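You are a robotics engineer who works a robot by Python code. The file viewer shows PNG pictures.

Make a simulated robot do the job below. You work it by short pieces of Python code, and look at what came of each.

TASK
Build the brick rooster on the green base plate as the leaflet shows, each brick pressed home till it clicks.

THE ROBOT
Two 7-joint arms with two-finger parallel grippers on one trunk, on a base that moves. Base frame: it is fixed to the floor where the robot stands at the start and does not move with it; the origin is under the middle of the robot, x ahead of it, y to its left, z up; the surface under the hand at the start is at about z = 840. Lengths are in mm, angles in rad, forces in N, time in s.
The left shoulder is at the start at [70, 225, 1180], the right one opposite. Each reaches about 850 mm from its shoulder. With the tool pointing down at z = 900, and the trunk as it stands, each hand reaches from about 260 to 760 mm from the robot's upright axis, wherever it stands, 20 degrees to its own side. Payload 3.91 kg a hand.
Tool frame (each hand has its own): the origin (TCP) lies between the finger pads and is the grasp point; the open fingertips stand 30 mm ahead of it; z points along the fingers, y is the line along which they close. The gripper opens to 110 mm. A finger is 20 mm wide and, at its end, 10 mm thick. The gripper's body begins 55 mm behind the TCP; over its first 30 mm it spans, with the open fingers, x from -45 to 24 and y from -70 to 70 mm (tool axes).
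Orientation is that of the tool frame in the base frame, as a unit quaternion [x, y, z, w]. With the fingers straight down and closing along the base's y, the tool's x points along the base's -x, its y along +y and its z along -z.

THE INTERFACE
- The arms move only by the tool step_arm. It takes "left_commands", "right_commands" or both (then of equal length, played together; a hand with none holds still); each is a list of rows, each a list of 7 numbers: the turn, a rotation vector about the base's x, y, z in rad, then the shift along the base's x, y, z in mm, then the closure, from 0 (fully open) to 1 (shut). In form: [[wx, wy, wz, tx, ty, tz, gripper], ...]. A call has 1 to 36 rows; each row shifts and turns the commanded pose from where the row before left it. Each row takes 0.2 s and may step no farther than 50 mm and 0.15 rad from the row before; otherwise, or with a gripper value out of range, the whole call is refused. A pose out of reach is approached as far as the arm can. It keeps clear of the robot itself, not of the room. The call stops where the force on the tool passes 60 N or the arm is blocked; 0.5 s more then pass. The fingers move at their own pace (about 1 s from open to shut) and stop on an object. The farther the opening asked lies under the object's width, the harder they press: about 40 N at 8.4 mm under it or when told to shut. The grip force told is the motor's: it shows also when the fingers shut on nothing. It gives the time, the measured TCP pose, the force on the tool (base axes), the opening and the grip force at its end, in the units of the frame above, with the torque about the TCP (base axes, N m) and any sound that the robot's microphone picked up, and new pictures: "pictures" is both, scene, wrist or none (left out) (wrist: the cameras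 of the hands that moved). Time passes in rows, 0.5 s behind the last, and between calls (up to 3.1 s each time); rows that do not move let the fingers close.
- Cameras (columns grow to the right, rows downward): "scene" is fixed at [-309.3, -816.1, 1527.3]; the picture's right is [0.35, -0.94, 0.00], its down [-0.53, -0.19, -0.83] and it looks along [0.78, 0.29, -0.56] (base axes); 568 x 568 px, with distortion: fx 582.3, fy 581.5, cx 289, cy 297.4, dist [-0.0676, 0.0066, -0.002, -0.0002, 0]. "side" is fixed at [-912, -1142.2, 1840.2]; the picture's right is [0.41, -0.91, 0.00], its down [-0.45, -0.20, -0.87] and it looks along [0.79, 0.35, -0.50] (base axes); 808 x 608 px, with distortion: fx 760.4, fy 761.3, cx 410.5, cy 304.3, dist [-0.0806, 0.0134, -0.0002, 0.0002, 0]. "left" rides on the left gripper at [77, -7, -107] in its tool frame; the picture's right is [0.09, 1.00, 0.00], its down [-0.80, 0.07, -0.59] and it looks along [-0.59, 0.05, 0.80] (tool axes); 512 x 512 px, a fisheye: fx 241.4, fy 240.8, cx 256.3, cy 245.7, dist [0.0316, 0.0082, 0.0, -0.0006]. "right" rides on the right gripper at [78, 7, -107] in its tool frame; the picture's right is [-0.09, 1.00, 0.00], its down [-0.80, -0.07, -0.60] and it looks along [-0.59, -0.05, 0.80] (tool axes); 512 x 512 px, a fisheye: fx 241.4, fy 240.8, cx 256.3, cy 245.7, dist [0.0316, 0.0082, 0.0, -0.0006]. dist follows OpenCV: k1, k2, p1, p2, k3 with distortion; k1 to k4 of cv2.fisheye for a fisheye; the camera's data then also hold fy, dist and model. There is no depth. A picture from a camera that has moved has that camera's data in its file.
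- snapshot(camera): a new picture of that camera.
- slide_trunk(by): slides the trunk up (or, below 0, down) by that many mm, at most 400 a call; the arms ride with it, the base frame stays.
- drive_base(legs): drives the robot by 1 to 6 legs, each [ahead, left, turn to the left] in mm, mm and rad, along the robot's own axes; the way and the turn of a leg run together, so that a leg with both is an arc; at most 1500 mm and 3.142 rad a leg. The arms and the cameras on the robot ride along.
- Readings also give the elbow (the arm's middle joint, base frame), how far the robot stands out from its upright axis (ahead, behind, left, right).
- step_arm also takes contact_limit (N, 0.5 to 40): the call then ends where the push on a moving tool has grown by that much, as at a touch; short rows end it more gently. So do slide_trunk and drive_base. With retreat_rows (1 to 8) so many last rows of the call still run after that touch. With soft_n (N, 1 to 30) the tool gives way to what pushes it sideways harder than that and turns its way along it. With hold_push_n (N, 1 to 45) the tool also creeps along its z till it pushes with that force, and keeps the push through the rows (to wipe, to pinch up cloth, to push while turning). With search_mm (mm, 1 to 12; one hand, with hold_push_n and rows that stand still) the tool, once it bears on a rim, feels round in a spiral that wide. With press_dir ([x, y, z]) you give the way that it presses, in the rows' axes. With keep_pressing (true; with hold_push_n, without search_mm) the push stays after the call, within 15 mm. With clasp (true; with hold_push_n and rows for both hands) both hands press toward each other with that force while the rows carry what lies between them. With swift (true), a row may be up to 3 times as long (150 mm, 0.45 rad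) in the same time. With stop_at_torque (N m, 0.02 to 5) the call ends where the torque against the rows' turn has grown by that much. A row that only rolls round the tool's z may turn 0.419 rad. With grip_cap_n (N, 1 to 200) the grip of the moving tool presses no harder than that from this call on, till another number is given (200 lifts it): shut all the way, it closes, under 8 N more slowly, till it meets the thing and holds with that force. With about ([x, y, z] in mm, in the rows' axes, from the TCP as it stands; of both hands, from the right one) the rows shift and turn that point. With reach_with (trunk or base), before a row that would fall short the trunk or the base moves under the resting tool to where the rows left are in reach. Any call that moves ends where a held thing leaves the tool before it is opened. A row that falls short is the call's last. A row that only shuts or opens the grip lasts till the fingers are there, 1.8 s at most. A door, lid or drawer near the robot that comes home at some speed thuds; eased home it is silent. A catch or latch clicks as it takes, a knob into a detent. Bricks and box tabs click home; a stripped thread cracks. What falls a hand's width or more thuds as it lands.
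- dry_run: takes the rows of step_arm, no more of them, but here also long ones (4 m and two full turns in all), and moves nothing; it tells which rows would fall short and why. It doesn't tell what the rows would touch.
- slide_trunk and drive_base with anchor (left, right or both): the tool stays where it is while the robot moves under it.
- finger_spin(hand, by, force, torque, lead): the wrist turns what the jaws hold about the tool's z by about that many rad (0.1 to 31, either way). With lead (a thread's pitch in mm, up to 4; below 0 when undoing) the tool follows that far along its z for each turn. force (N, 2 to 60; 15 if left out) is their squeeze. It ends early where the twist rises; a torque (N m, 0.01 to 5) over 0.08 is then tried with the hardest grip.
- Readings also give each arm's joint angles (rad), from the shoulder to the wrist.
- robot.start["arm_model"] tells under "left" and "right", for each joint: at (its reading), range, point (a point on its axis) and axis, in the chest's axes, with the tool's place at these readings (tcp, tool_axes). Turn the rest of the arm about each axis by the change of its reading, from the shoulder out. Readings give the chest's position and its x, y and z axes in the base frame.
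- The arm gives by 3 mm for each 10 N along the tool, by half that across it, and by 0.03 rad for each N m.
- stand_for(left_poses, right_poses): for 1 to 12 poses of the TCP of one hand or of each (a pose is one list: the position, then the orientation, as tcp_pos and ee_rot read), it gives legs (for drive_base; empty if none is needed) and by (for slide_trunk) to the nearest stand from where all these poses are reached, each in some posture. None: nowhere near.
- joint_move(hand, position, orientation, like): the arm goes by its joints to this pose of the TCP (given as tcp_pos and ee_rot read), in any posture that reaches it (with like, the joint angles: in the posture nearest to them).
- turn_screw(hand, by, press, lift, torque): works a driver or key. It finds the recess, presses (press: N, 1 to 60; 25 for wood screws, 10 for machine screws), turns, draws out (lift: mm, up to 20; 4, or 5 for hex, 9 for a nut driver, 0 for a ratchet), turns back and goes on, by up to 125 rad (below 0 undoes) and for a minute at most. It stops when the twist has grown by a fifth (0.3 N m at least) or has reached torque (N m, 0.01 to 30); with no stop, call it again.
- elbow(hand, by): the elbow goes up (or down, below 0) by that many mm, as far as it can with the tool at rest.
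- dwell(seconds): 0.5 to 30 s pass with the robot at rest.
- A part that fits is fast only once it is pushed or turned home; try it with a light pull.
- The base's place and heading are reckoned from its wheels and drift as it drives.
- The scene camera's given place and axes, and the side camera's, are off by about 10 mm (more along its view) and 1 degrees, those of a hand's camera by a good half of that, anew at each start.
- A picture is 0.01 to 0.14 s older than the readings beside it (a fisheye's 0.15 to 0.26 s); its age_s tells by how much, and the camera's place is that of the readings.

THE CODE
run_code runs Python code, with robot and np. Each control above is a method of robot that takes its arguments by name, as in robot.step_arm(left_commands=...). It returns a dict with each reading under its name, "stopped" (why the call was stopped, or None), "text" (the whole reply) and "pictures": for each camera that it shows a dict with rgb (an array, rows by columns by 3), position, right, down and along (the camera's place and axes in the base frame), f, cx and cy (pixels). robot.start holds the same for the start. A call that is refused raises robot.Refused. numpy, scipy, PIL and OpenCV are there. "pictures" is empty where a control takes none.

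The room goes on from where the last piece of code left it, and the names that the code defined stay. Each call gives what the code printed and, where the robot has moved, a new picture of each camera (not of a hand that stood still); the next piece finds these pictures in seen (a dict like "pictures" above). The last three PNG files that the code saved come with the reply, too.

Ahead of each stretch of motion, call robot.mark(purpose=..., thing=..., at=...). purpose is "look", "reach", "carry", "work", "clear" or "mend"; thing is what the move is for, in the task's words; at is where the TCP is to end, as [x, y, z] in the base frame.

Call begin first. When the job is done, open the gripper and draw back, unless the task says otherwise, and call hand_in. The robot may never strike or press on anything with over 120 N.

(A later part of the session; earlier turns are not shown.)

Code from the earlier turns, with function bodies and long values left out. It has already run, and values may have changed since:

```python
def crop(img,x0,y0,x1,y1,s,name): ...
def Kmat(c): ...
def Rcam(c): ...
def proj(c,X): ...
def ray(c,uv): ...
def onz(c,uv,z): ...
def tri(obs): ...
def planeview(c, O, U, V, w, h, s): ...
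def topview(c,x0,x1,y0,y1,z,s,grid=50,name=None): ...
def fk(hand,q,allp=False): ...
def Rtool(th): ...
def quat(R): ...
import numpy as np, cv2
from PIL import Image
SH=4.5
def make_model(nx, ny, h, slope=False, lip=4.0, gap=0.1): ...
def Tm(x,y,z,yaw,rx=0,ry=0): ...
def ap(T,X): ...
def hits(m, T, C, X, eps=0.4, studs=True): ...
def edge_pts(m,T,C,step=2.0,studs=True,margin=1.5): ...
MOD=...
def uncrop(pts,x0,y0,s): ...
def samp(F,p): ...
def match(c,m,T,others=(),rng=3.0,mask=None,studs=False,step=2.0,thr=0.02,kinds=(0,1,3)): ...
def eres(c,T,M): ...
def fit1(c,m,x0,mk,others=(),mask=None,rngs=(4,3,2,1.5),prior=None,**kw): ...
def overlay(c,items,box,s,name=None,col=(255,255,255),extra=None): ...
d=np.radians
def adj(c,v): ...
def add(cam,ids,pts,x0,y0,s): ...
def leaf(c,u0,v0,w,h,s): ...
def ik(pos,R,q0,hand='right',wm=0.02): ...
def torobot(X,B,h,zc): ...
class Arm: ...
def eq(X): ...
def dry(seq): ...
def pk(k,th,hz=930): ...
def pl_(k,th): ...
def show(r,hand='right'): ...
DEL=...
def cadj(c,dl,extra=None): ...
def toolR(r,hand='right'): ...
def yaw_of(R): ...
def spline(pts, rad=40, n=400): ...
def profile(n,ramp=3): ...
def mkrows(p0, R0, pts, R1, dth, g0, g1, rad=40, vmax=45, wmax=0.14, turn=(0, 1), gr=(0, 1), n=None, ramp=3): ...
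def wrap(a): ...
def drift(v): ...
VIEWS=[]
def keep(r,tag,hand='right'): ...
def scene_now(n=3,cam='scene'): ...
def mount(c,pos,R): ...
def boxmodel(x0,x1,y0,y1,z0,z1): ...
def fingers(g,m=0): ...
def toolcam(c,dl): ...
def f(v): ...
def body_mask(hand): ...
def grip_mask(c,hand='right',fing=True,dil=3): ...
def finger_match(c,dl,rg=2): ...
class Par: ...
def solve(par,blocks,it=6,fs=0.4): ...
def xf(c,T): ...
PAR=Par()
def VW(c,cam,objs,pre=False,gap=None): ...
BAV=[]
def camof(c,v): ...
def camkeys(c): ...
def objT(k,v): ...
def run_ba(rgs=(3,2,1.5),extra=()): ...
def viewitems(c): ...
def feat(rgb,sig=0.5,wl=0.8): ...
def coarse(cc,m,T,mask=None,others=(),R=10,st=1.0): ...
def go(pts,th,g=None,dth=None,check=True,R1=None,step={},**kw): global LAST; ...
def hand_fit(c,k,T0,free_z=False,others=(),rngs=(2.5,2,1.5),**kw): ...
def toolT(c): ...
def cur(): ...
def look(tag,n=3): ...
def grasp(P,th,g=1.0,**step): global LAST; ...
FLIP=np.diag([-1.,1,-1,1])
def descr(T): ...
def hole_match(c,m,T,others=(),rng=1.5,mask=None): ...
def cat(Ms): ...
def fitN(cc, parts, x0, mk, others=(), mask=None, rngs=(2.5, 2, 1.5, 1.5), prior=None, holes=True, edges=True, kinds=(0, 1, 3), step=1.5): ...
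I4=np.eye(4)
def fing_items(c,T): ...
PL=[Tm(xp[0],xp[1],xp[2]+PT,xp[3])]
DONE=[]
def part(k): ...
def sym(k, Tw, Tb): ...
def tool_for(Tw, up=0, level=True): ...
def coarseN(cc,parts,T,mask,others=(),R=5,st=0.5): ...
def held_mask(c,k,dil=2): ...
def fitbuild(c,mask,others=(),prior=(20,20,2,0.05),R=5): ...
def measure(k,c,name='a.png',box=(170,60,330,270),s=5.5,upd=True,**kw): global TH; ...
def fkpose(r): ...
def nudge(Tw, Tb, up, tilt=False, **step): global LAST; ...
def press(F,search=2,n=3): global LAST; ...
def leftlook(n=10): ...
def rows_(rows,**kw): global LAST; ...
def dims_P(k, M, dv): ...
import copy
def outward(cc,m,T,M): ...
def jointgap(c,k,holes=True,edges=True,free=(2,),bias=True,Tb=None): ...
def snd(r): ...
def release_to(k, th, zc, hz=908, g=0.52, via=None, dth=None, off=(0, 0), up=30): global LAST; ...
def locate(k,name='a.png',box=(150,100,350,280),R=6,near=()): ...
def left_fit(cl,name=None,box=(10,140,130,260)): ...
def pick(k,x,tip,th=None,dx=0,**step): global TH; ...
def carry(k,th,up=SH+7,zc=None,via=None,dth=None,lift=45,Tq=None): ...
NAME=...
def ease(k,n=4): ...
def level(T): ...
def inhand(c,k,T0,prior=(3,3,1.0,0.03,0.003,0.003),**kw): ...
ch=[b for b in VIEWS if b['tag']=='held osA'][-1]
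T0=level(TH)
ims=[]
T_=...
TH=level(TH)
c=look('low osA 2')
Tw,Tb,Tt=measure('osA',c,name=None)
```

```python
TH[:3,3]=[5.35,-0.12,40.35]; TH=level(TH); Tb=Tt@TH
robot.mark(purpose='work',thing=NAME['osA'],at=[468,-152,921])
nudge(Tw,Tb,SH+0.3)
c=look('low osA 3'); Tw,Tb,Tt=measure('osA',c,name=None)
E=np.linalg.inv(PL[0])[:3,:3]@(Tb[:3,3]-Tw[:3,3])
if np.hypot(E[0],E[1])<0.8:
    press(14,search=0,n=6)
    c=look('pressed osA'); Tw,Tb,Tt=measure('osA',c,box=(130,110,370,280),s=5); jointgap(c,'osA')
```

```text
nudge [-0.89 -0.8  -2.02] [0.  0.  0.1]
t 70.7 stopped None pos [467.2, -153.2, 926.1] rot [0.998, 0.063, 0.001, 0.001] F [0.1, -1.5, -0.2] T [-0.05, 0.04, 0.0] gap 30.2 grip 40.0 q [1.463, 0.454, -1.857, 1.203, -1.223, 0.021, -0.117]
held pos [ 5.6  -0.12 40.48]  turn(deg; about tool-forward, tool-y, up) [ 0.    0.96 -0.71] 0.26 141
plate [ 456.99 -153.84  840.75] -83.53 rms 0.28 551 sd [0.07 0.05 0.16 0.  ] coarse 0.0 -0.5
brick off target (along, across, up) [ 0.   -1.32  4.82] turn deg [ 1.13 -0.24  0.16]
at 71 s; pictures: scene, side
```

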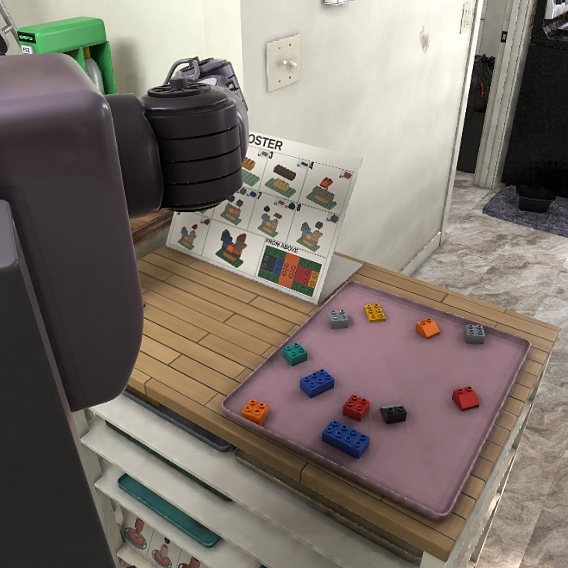

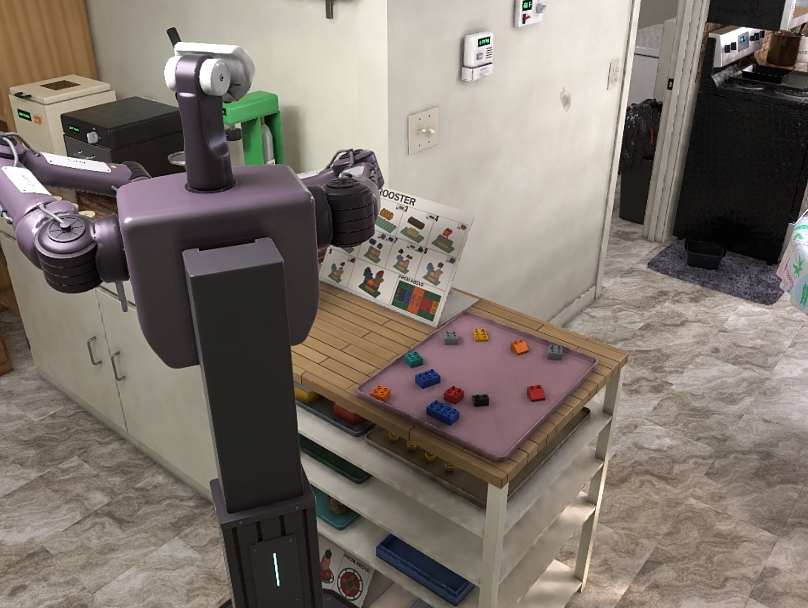

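```python
TH[:3,3]=[5.35,-0.12,40.35]; TH=level(TH); THfix=TH.copy()
c=look('low osA 4'); Tw,Tb,Tt=measure('osA',c,box=(130,110,370,280),s=5); print(Tt[:3,3])
for b in VIEWS[-5:]: print(b['tag'],toolT(b)[:3,3].round(2),b['tcp'])
```

```text
held pos [ 5.59 -0.12 40.51]  turn(deg; about tool-forward, tool-y, up) [ 0.    0.99 -0.68] 0.26 141
plate [ 456.99 -153.84  840.74] -83.55 rms 0.28 545 sd [0.07 0.05 0.16 0.  ] coarse 0.0 0.0
brick off target (along, across, up) [-0.   -1.33  4.8 ] turn deg [ 1.16 -0.24  0.22]
[ 465.894 -152.861  924.435]
over osA [ 471.7  -146.74  929.03] [ 472.  -146.7  931.6]
low osA [ 468.27 -151.39  927.21] [ 469.6 -151.3  928.1]
low osA 2 [ 468.27 -151.39  927.21] [ 469.6 -151.3  928.1]
low osA 3 [ 465.89 -152.86  924.43] [ 467.2 -153.2  926.1]
low osA 4 [ 465.89 -152.86  924.43] [ 467.2 -153.2  926.1]
at 71 s; pictures: a.png
```

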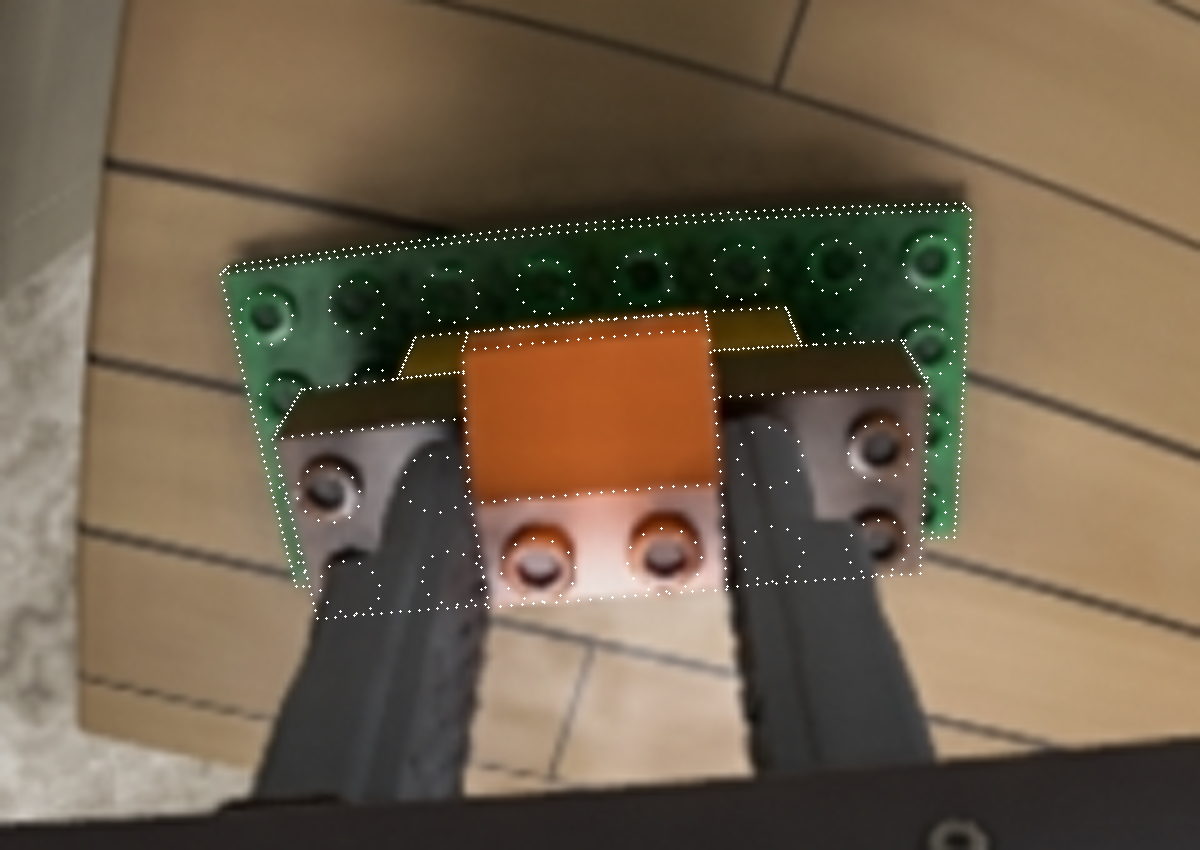

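```python
def off(Tw,Tb): return np.linalg.inv(PL[0])[:3,:3]@(Tb[:3,3]-Tw[:3,3])
Tb2=Tb.copy(); Tb2[:2,3]=Tw[:2,3]+0.85*(Tb[:2,3]-Tw[:2,3])
nudge(Tw,Tb2,4.4)
TH=THfix.copy(); c=look('low osA 5'); Tw,Tb,Tt=measure('osA',c,name=None); E=off(Tw,Tb)
if np.hypot(E[0],E[1])<0.9:
    press(14,search=0,n=6)
    TH=THfix.copy(); c=look('pressed osA'); Tw,Tb,Tt=measure('osA',c,box=(130,110,370,280),s=5); jointgap(c,'osA')
```

```text
nudge [ 1.12  0.15 -0.4 ] [ 0.    0.   -0.22]
t 71.3 stopped None pos [469.3, -151.5, 924.2] rot [0.998, 0.06, 0.001, 0.001] F [-0.3, 0.2, 1.4] T [0.02, -0.01, 0.01] gap 30.2 grip 40.0 q [1.461, 0.45, -1.855, 1.192, -1.225, 0.023, -0.113]
held pos [ 5.45 -0.13 40.61]  turn(deg; about tool-forward, tool-y, up) [-0.    0.54 -0.69] 0.27 132
plate [ 457.71 -153.23  842.58] -83.84 rms 0.29 552 sd [0.07 0.05 0.16 0.  ] coarse 0.0 0.5
brick off target (along, across, up) [ 0.21 -1.05  4.01] turn deg [ 0.68 -0.21 -0.14]
at 71 s; pictures: scene, side
```

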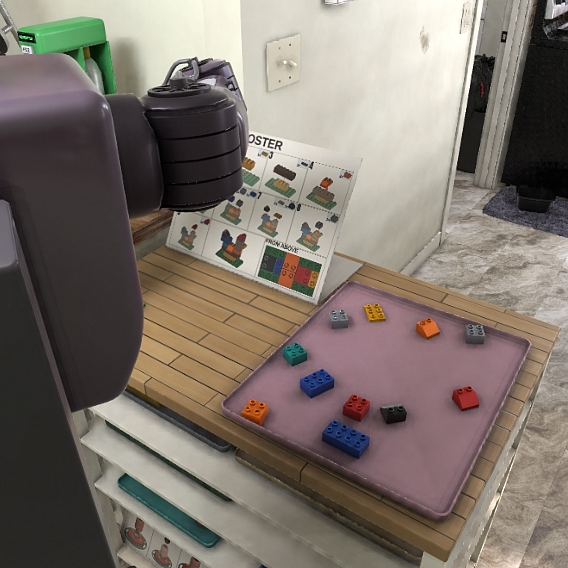

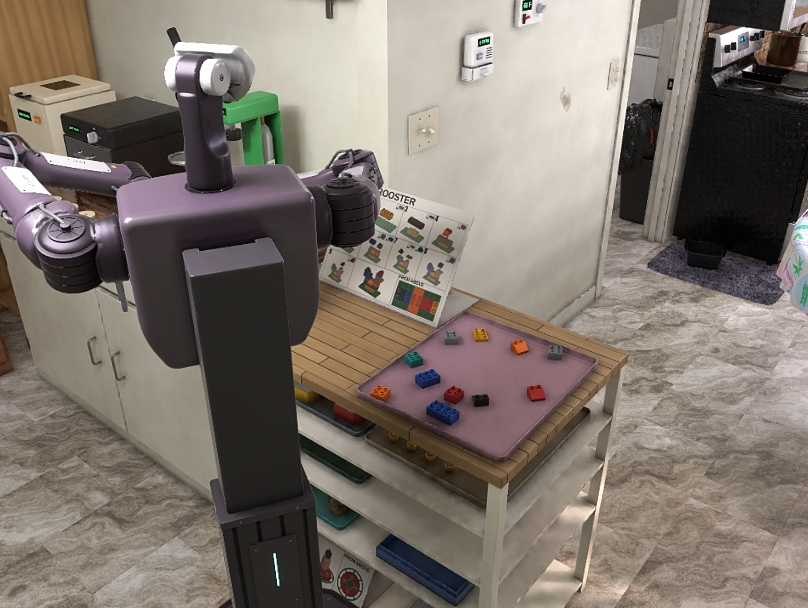

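```python
press(14,search=0,n=6)
TH=THfix.copy(); c=look('pressed osA'); Tw,Tb,Tt=measure('osA',c,box=(130,110,370,280),s=5); jointgap(c,'osA')
```

```text
t 72.6 stopped None pos [469.3, -151.6, 924.1] rot [0.998, 0.059, 0.001, 0.003] F [-1.5, -4.3, 12.3] T [-0.2, 0.02, -0.07] gap 30.2 grip 40.7 q [1.457, 0.44, -1.855, 1.175, -1.227, 0.026, -0.12]
   >> right_mean force: [-0.84, -2.68, 13.0]
held pos [ 5.52 -0.12 40.45]  turn(deg; about tool-forward, tool-y, up) [ 0.    0.61 -0.73] 0.27 134
plate [ 458.19 -153.14  842.45] -83.92 rms 0.3 556 sd [0.07 0.05 0.16 0.  ] coarse 0.5 0.0
brick off target (along, across, up) [ 0.38 -1.34  4.18] turn deg [ 0.83 -0.36 -0.19]
holes True edges True free (2,) [6.245] +- [0.254] plate tilt deg [0.6  0.31] bias [-0.46 -0.18] cost 20.57
at 73 s; pictures: scene, side, a.png
```

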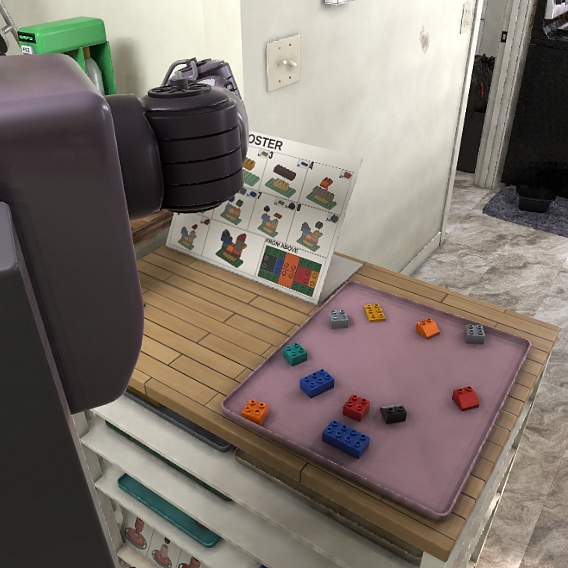

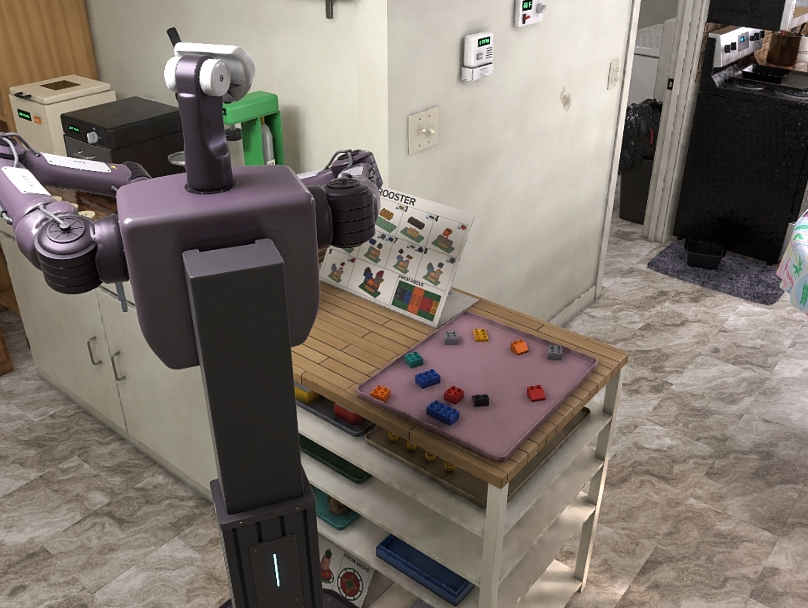

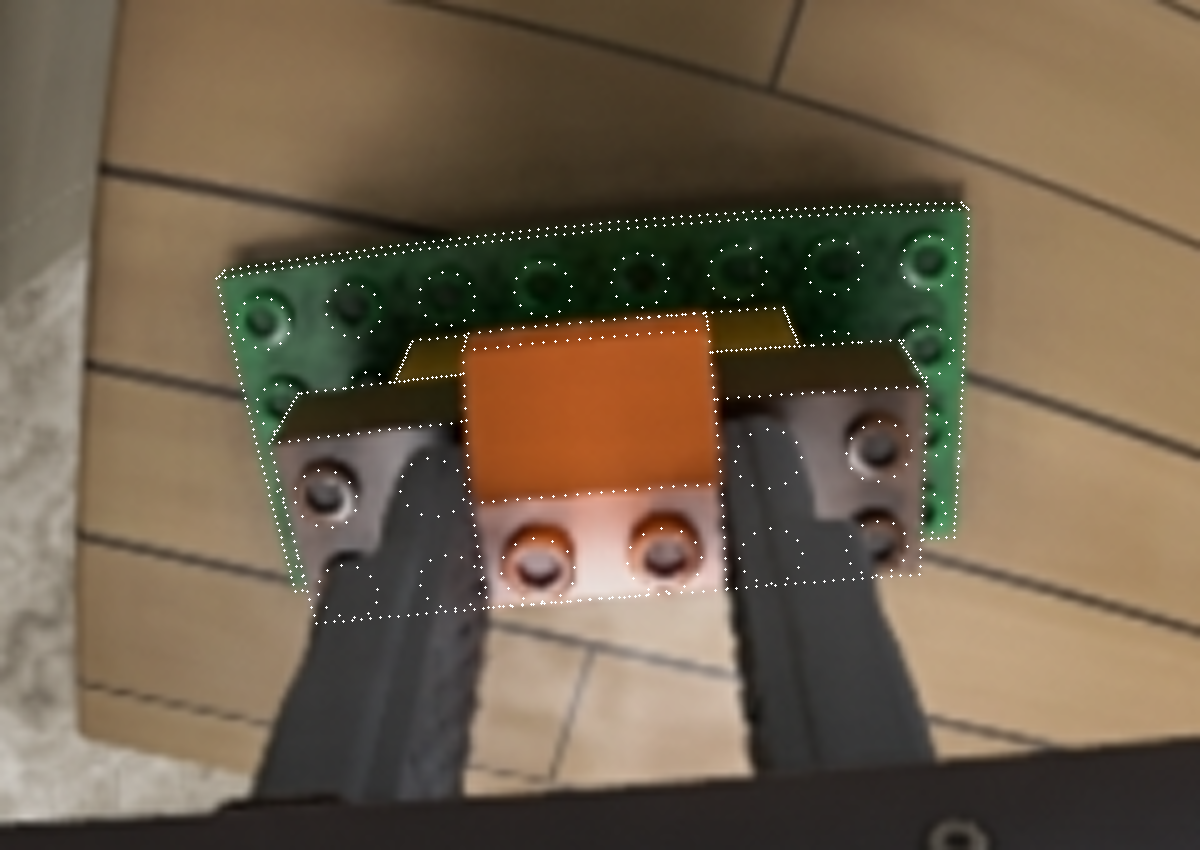

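```python
robot.mark(purpose='mend',thing=NAME['osA'],at=[470,-151,921])
dp=Tw[:3,3]-Tb[:3,3]; dp=dp*1.15; print(dp)
rows_([[0,0,0,0,0,0,1]]*2+[[0,0,0,dp[0]/3,dp[1]/3,0,1]]*3+[[0,0,0,0,0,0,1]]*1,hold_push_n=1.5)
TH=THfix.copy(); c=look('slid osA'); Tw,Tb,Tt=measure('osA',c,box=(130,110,370,280),s=5)
```

```text
[ 1.487  0.596 -4.81 ]
t 74.1 stopped None pos [468.0, -151.1, 924.9] rot [0.998, 0.059, 0.001, 0.0] F [-0.4, -0.1, 1.0] T [-0.03, 0.02, 0.0] gap 30.2 grip 40.4 q [1.459, 0.449, -1.854, 1.185, -1.225, 0.023, -0.119]
held pos [ 5.54 -0.11 40.03]  turn(deg; about tool-forward, tool-y, up) [-0.01  0.14 -0.72] 0.31 130
plate [ 458.87 -152.09  842.8 ] -83.58 rms 0.27 490 sd [0.07 0.05 0.17 0.  ] coarse 0.5 1.0
brick off target (along, across, up) [-0.04  0.24  4.11] turn deg [ 0.18 -0.09 -0.38]
at 74 s; pictures: scene, side, a.png
```

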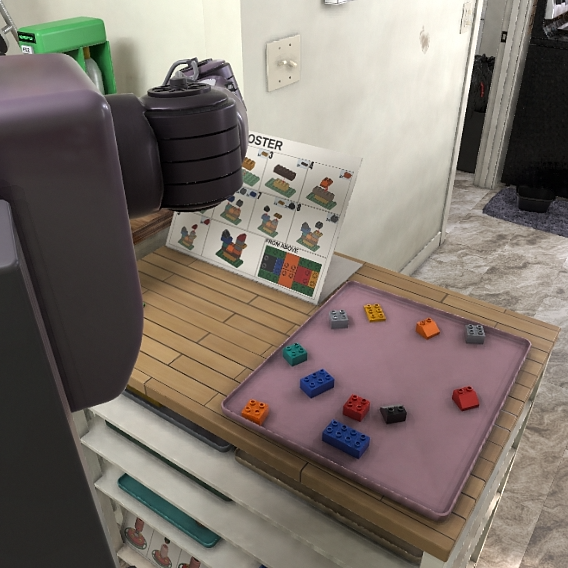

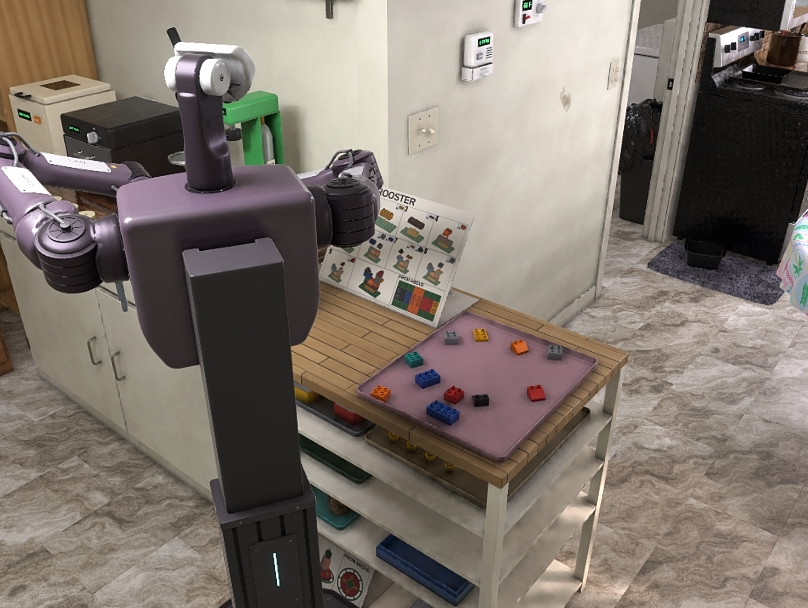

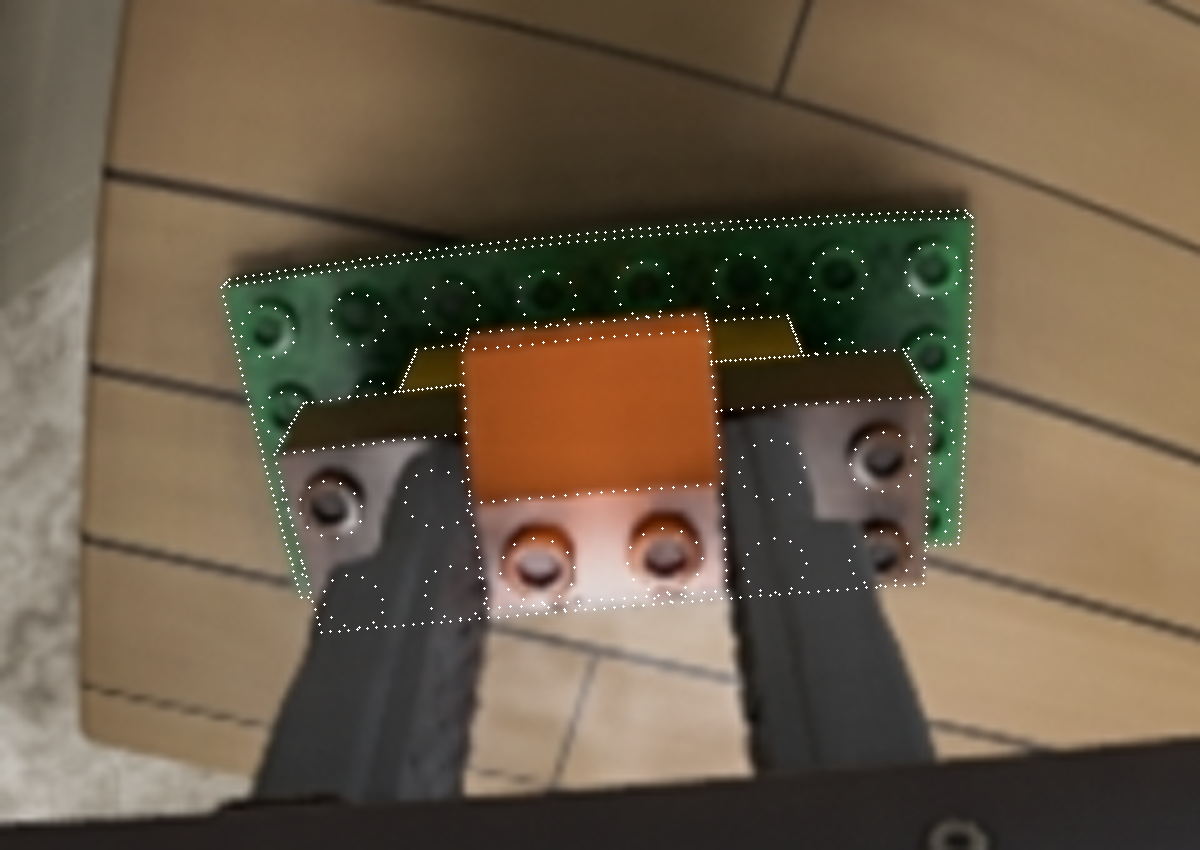

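```python
robot.mark(purpose='work',thing=NAME['osA'],at=[469,-151,921])
press(14,search=0,n=5)
TH=THfix.copy(); c=look('pressed osA'); Tw,Tb,Tt=measure('osA',c,box=(130,110,370,280),s=5); jointgap(c,'osA')
```

```text
t 75.3 stopped None pos [467.8, -151.7, 921.0] rot [0.998, 0.058, 0.0, 0.002] F [-1.5, -2.6, 15.0] T [-0.09, 0.06, -0.01] gap 30.2 grip 40.8 q [1.449, 0.438, -1.855, 1.159, -1.216, 0.028, -0.133]
   >> right_mean force: [-1.48, -1.16, 9.14]
   >> heard: click
held pos [ 5.51 -0.12 40.52]  turn(deg; about tool-forward, tool-y, up) [-0.    0.6  -0.72] 0.27 134
plate [ 458.05 -151.07  841.8 ] -83.64 rms 0.28 476 sd [0.07 0.05 0.17 0.  ] coarse -0.5 1.0
brick off target (along, across, up) [-0.12  0.24  0.07] turn deg [ 0.68 -0.09 -0.36]
holes True edges True free (2,) [-0.949] +- [0.257] plate tilt deg [ 0.56 -0.06] bias [ 0.05 -0.21] cost 15.85
at 75 s; pictures: scene, right, side, a.png
```

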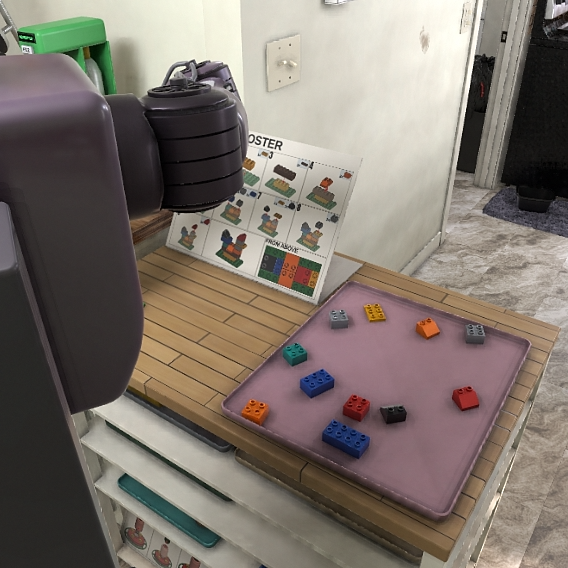

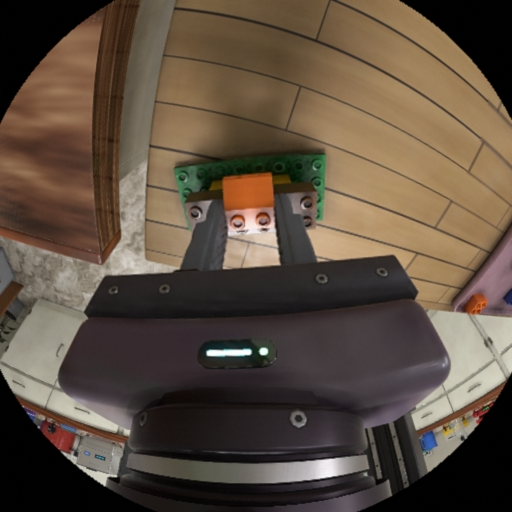

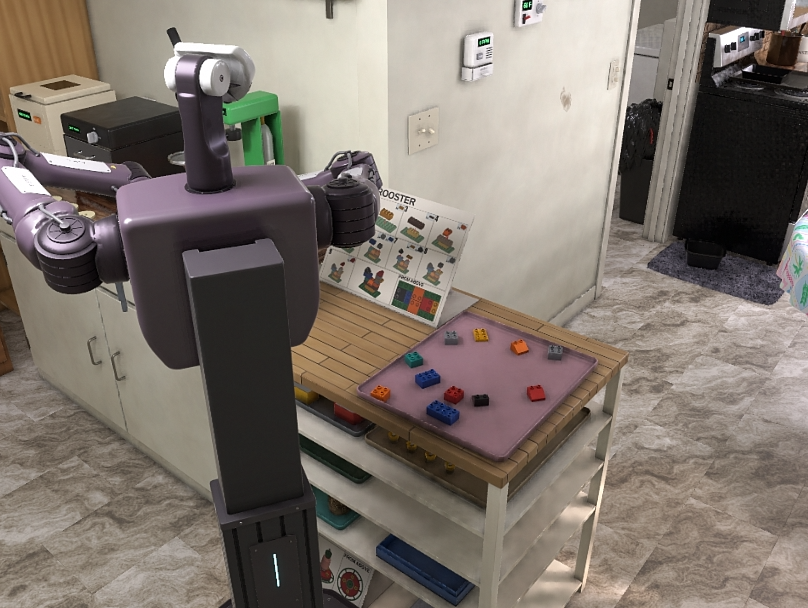

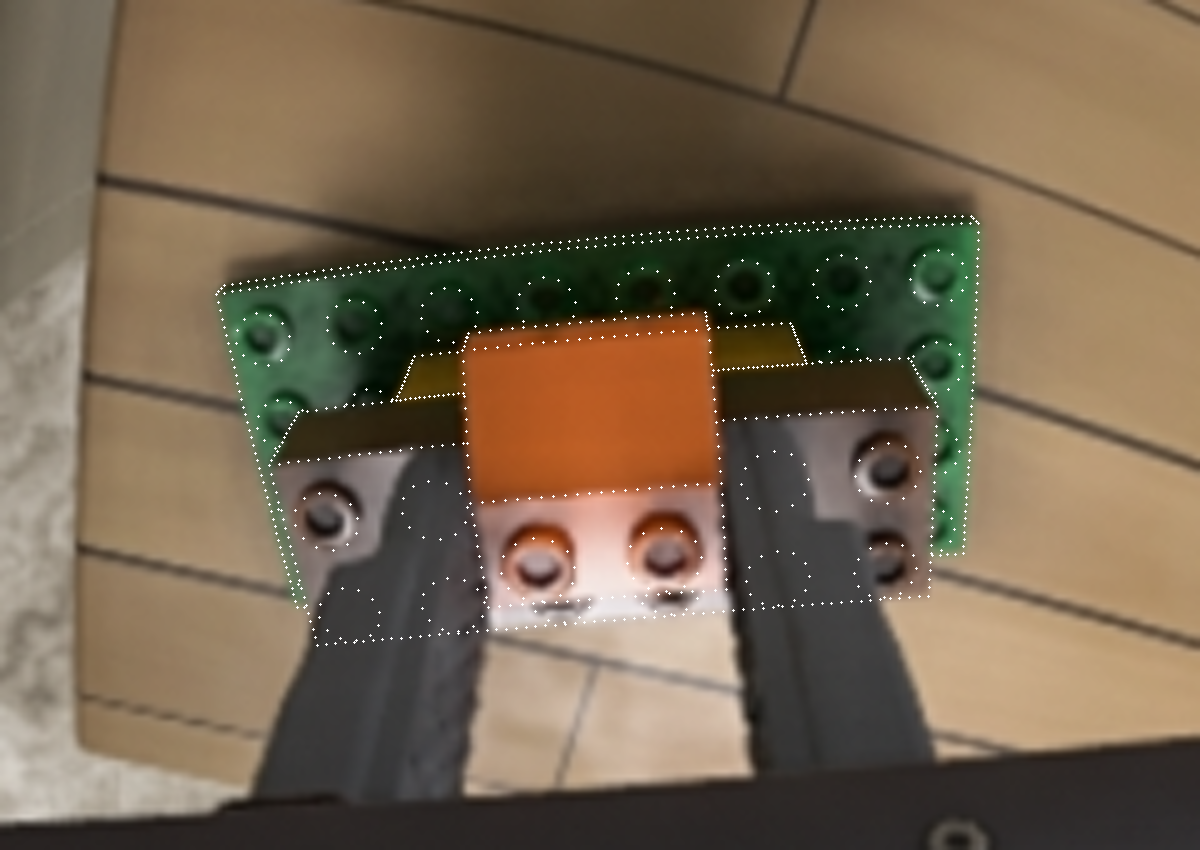

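```python
DONE.append('osA')
ease('osA',3)
v=PAR.v['osB']; o_=np.array([np.cos(v[2]),np.sin(v[2])])*-5
robot.mark(purpose='reach',thing=NAME['osB'],at=[float(v[0]+o_[0]),float(v[1]+o_[1]),882])
release_to('osB',v[2]+2*np.pi,968,g=0.56,off=o_)
c,x=locate('osB',box=(150,90,350,280))
cl,_=leftlook(6); left_fit(cl,'b.png');
```

```text
t 76.2 stopped None pos [468.3, -151.8, 921.0] rot [0.998, 0.058, 0.0, 0.002] F [-1.2, 0.5, -0.4] T [0.01, 0.02, -0.02] gap 30.2 grip 39.7 q [1.452, 0.447, -1.854, 1.178, -1.22, 0.021, -0.124]
   >> right_mean force: [-0.84, -0.8, 4.96]
20 rows; err [ 1.  -0.2  0.1]
t 81.1 stopped None pos [608.1, -752.6, 908.1] rot [0.891, 0.453, -0.002, -0.002] F [-0.7, 0.0, 0.5] T [-0.03, 0.01, 0.0] gap 48.5 grip 0.1 q [1.468, 1.763, -2.051, 1.255, -1.018, 0.194, -2.157]
osB [ 602.03 -761.45  840.62] -127.29 rms 0.16 176 sd [0.18 0.18 0.48 0.01] vs expected [-2.1 -5.1 -1.2] tool [ 607.7 -754.4  908.2]
left view: plate [ 464.8 -149.1] -83.23 0.3 682
at 81 s; pictures: scene, right, side, a.png, b.png
```

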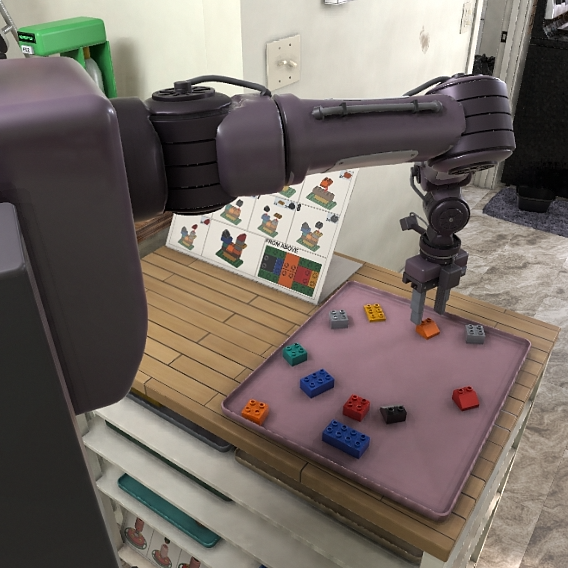

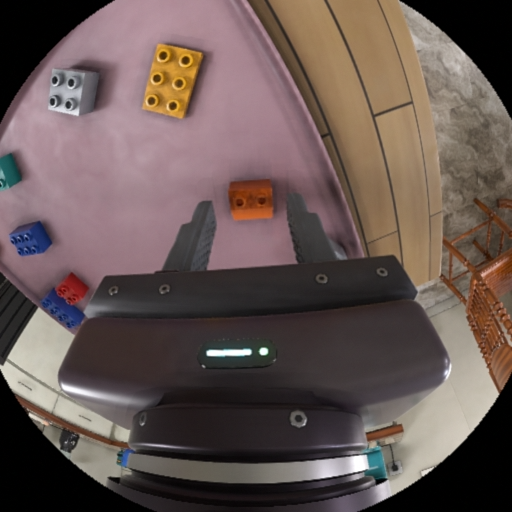

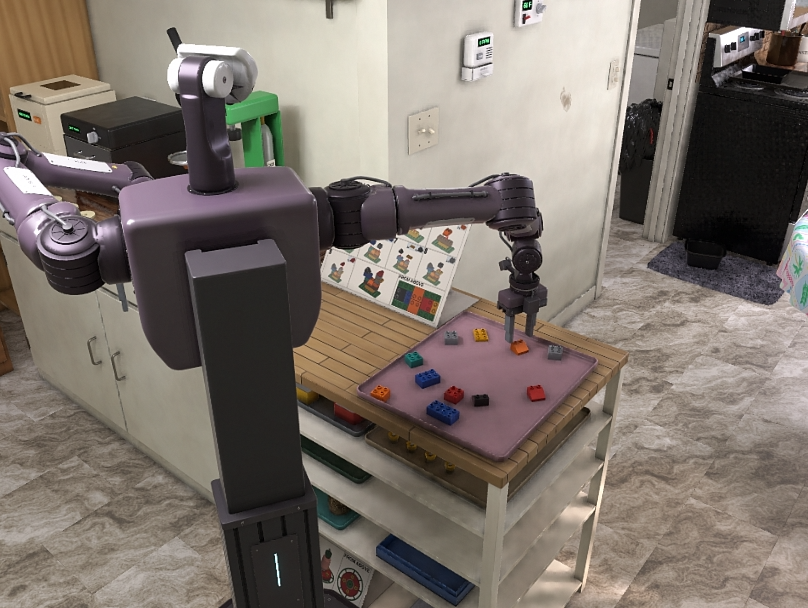

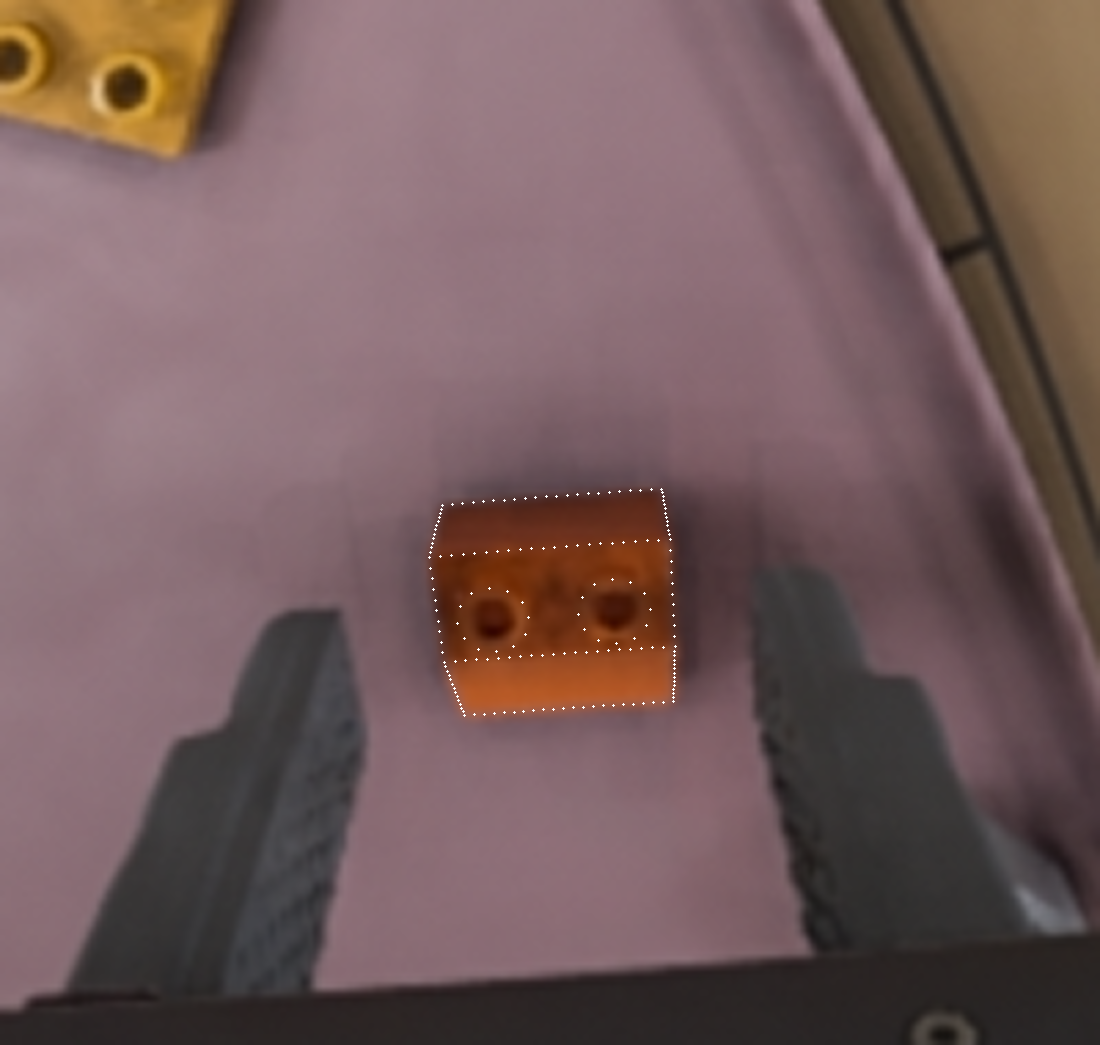

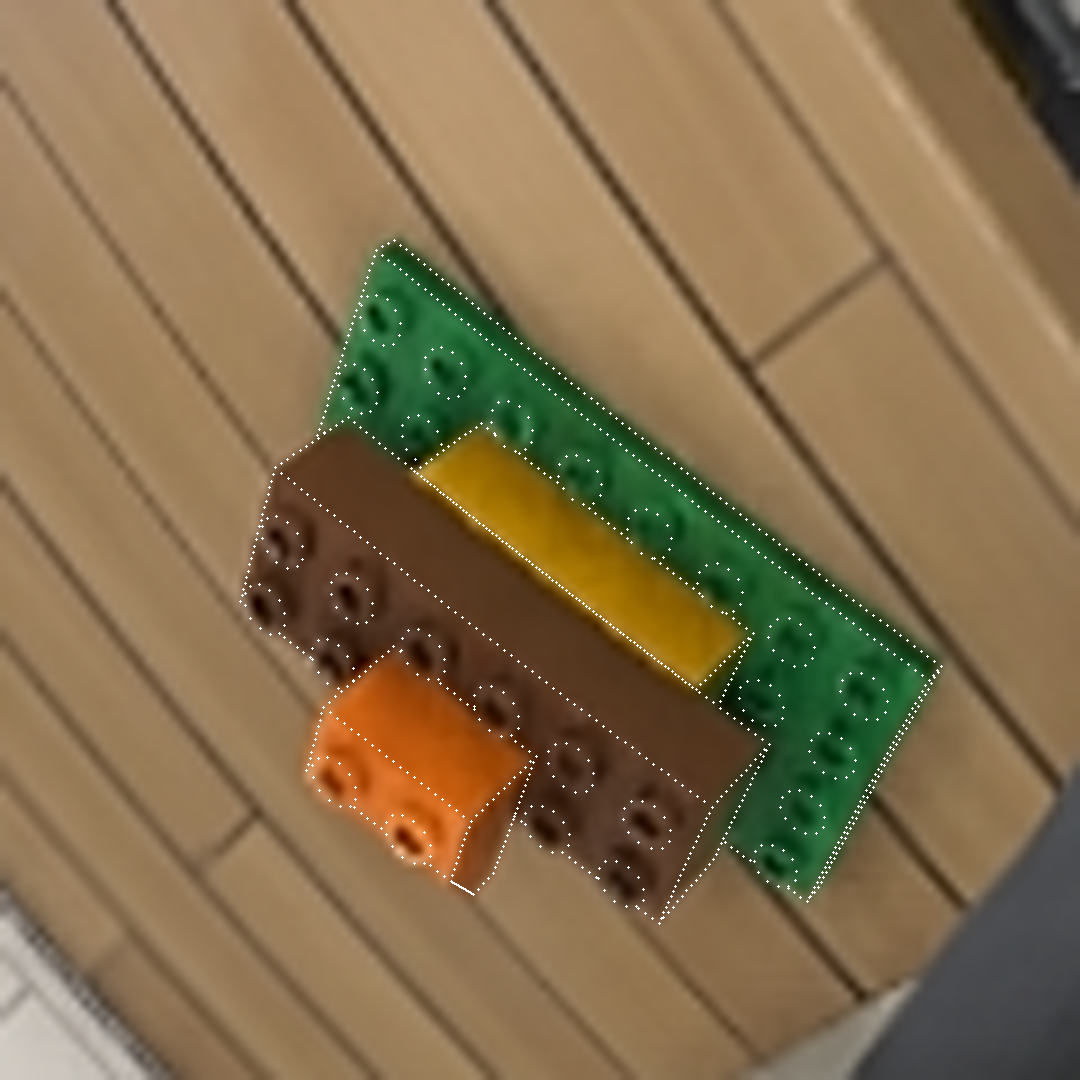

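```python
def byTag(t): return [b for b in VIEWS if b['tag']==t][-1]
DEL_old=DEL['right'].copy(); PAR_old=copy.deepcopy(PAR)
new=[VW(byTag('pre brown'),'right',['brown','yp','gA','blk','r22','rs','osB']),VW(byTag('pre osA'),'right',['teal','b23','r22','blk','b24','o22','osA']),VW(byTag('pre osB'),'right',['osB','yp','gA','b23','r22'])]
for b in BAV:
    if b['cam']!='scene': PAR.sd[b['id']]=np.array([0.9]*3+[0.002]*3)
# start the new views from a coarse alignment
for b in new:
    cc=camof(b,PAR.v); g,dx,dy=coarseN(cc,[(MOD[k],objT(k,PAR.v)) for k in b['objs'][:3]],I4,grip_mask(b),(),7,0.5); PAR.v[b['id']][:2]=[-dx,-dy]; print(dx,dy)
PAR.add('fing',[0,0,0],[0.5,0.4,2.0],0); PAR.add('bias',[-0.2,-0.2,-0.2],0.3)
def run_ba(rgs=(3,2,1.5)):
    for rg in rgs:
        blocks=[(['zt','ztr'],lambda v:np.array([(v['ztr'][0]-v['zt'][0]-4)/5]),0.3)]
        for b in BAV:
            cc=camof(b,PAR.v); mask=None if b['cam']=='scene' else grip_mask(b,b['cam']); bi=['right','left','scene'].index(b['cam'])
            for k in b['objs']:
                T=objT(k,PAR.v); oth=[(MOD[j],objT(j,PAR.v)) for j in b['objs'] if j!=k and np.linalg.norm(PAR.v[j][:2]-PAR.v[k][:2])<110]
                near=np.linalg.norm(cc['position']-T[:3,3])<260 and rg<=2
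                M=cat([match(cc,MOD[k],T,oth,rg,mask,step=2.5),hole_match(cc,MOD[k],T,oth,1.5,mask) if near else None])
                if M is None or len(M['P'])<8: continue
                ow=outward(cc,MOD[k],T,M)*M['w']
                blocks.append((camkeys(b)+[k,'zt' if k.startswith('plate') else 'ztr','bias'],(lambda v,b=b,k=k,M=M,ow=ow,bi=bi:eres(camof(b,v),objT(k,v),M)+ow*v['bias'][bi]),0.8))
            if b['cam']=='right' and b['gap']>40:
                if 'FM' not in b: b['FM']=finger_match(b,DEL_old,2)
                def fr(v,b=b,M=b['FM']):
                    M2=dict(M); Pp=M['P'].copy(); Pp[:,2]+=v['fing'][0]*(Pp[:,2]>29.9); Pp[:,0]*=1+v['fing'][1]/10; Pp[:,1]+=np.sign(Pp[:,1])*v['fing'][2]/2; M2['P']=Pp
                    return eres(toolcam(b,v['right']),np.eye(4),M2)
                blocks.append((['right','fing'],fr,1.5))
        sd,cost=solve(PAR,blocks,3)
    for k in('right','left','scene','drift','zt','ztr','fing','bias'): print(k,PAR.v[k].round(4).tolist(),sd[k].round(3))
    for b in BAV: print(b['id'],b['cam'],PAR.v[b['id']][:3].round(2),(PAR.v[b['id']][3:]*1000).round(1))
    return sd
sd=run_ba((2.5,2,1.5)); print(DEL_old)
```

```text
-1.5 -0.5
-0.5 -1.5
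-1.5 -4.5
right [3.1341, 7.0982, -6.2162, 0.0047, 0.0087, 0.0089] [0.222 0.441 0.788 0.001 0.001 0.002]
left [-6.5125, 2.6172, 2.9206, 0.0014, 0.0039, 0.0066] [1.682 1.964 2.051 0.004 0.004 0.004]
scene [17.7105, 1.9126, -5.4482, -0.0061, 0.0138, -0.01] [1.627 2.17  1.61  0.001 0.001 0.003]
drift [-1.3138, 9.2922, 0.016] [1.101 0.978 0.002]
zt [841.3477] [1.084]
ztr [845.6642] [0.927]
fing [0.141, -0.197, 1.6319] [0.491 0.138 0.291]
bias [-0.2016, -0.0727, -0.1718] [0.026 0.082 0.036]
j0 right [-0.08  0.8   0.2 ] [-0.6  0.2  0.5]
j1 left [-0.14 -0.79  0.09] [-1.5  0.3 -0.4]
j2 scene [0. 0. 0.] [0. 0. 0.]
j3 right [-0.52 -0.42 -0.41] [-1.   0.1 -0.7]
j4 left [-0.17  0.57 -0.11] [1.5 0.9 0.3]
j5 right [-0.15 -0.98  0.6 ] [-1.2 -0.   0.6]
j6 scene [0. 0. 0.] [0. 0. 0.]
j7 left [ 0.07  0.02 -0.02] [-0.   0.5 -0.1]
j8 right [ 0.17 -0.43  0.51] [-2.   1.1 -1.2]
j9 right [ 0.87 -0.5  -0.39] [0.7 1.3 0. ]
j10 right [-0.61  0.61 -1.2 ] [0.  0.5 0.6]
j11 right [0.32 1.06 0.7 ] [ 1.3  0.4 -0.3]
[ 3.284  6.914 -3.342  0.005  0.008  0.011]
at 81 s; pictures: none, as the robot has not moved
```

```python
DEL['right']=PAR.v['right'].copy(); DEL['left']=PAR.v['left'].copy()
def grip_mask(c,hand='right',fing=True,dil=3):
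    m=body_mask(hand)
    if fing and hand=='right':
        tc=toolcam(c,DEL['right']); g=c['gap']+1.4; f=np.zeros_like(m)
        for sgn in(1,-1):
            for (ya,yb,za,zb) in [(g/2,g/2+10,0,30),(g/2,g/2+15,-55,4)]:
                X=[[x,sgn*y,z] for x in(-10,10) for y in(ya,yb) for z in np.linspace(za,zb,4)]
                cv2.fillConvexPoly(f,cv2.convexHull(proj(tc,X).round().astype(np.int32)),1)
        m|=cv2.dilate(f,np.ones((2*dil+1,2*dil+1),np.uint8))
    if hand=='left':
        cv2.fillPoly(m,[np.array([(95,270),(160,188),(184,188),(184,230),(155,280)]),np.array([(338,203),(365,200),(430,285),(360,290),(338,245)])],1)
    return m>0
# redo the last placing with the new calibration
DONE.remove('osA'); TH=THfix.copy(); TH[:3,3]+=[1.9,0,-2.4]; PL[0]=Tm(1.9,0.2,2.4,0)@PL[0]
measure('osA',byTag('pressed osA'),name=None); DONE.append('osA')
PAR.v['ztr'][0]=845.0
c,x=locate('osB',name=None)
def carry(k,th,up=SH+7,zc=None,via=None,dth=None,lift=45,side=(0,0)):
    p0,R0=cur(); Tb=Tm(0,0,0,0); Tb[:3,:3]=Rtool(th)@TH[:3,:3]; Tw=sym(k,PL[0]@Tm(side[0],side[1],0,0)@part(k),Tb); Tg=tool_for(Tw,up); tg=Tg[:3,3]; th=yaw_of(Tg[:3,:3])
    zc=tg[2]+25 if zc is None else zc
    robot.mark(purpose='carry',thing=NAME[k],at=[float(tg[0]),float(tg[1]),float(tg[2]-up)])
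    via=[[tg[0]+(p0[0]-tg[0])*0.3,tg[1]+(p0[1]-tg[1])*0.3,zc]] if via is None else via
    pts=[[p0[0],p0[1],p0[2]+lift+10]]+via+[[tg[0],tg[1],zc],tg]
    L=spline([p0]+pts,25)[1][-1]
    go(pts,th,dth=None if dth is None else dth+wrap(th-yaw_of(R0)-dth),rad=[25]+[60]*(len(pts)-3)+[min(20,zc-tg[2]-5)],turn=(40/L,1-45/L))
    c=look('over '+k); return c
c=pick('osB',x,7.3,th=x[3]+2*np.pi,dx=-5); THfix=TH.copy()
c=carry('osB',d(186),up=SH+8,side=(0,-6),zc=966)
Tw,Tb,Tt=measure('osB',c,box=(130,110,370,280),s=5)
```

```text
held pos [ 6.87  0.04 38.46]  turn(deg; about tool-forward, tool-y, up) [ 0.01  1.08 -0.24] 0.29 142
plate [ 459.48 -151.04  844.27] -83.49 rms 0.27 490 sd [0.07 0.05 0.16 0.  ] coarse -0.5 0.0
brick off target (along, across, up) [-0.05  0.16 -0.34] turn deg [ 1.16 -0.11 -0.04]
osB [ 603.04 -760.35  843.18] -127.12 rms 0.17 176 sd [0.18 0.18 0.49 0.01] vs expected [-0.7 -2.  -1.8] tool [ 607.7 -754.4  908.2]
t 83.7 stopped None pos [606.4, -752.7, 881.5] rot [0.895, 0.446, 0.0, 0.001] F [-0.3, 0.1, 0.7] T [-0.02, 0.0, -0.02] gap 30.5 grip 39.7 q [1.429, 1.71, -2.142, 1.234, -0.89, 0.234, -2.082]
expected pos [-6.19  1.32 37.94]  turn(deg; about tool-forward, tool-y, up) [-0.08  0.16 -0.16]
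held pos [-6.02 -0.01 37.67]  turn(deg; about tool-forward, tool-y, up) [ 0.01 -0.3   0.11] 0.26 174
19 rows; err [ 1.8 -0.5  0.3] yaw err 0.02
t 88.6 stopped None pos [445.4, -153.4, 933.1] rot [0.998, 0.056, 0.003, 0.001] F [-0.1, -0.2, 0.8] T [0.02, 0.0, -0.02] gap 30.5 grip 40.2 q [1.515, 0.461, -1.911, 1.311, -1.203, 0.035, -0.002]
held pos [-5.63  0.03 37.18]  turn(deg; about tool-forward, tool-y, up) [-0.01 -0.05 -0.01] 0.34 173
plate [ 462.62 -153.4   843.9 ] -83.46 rms 0.25 733 sd [0.05 0.03 0.13 0.  ] coarse 3.5 -2.5
brick off target (along, across, up) [-1.67 -5.73 10.96] turn deg [ 0.33 -0.09 -0.18]
at 89 s; pictures: scene, right, side, a.png
```

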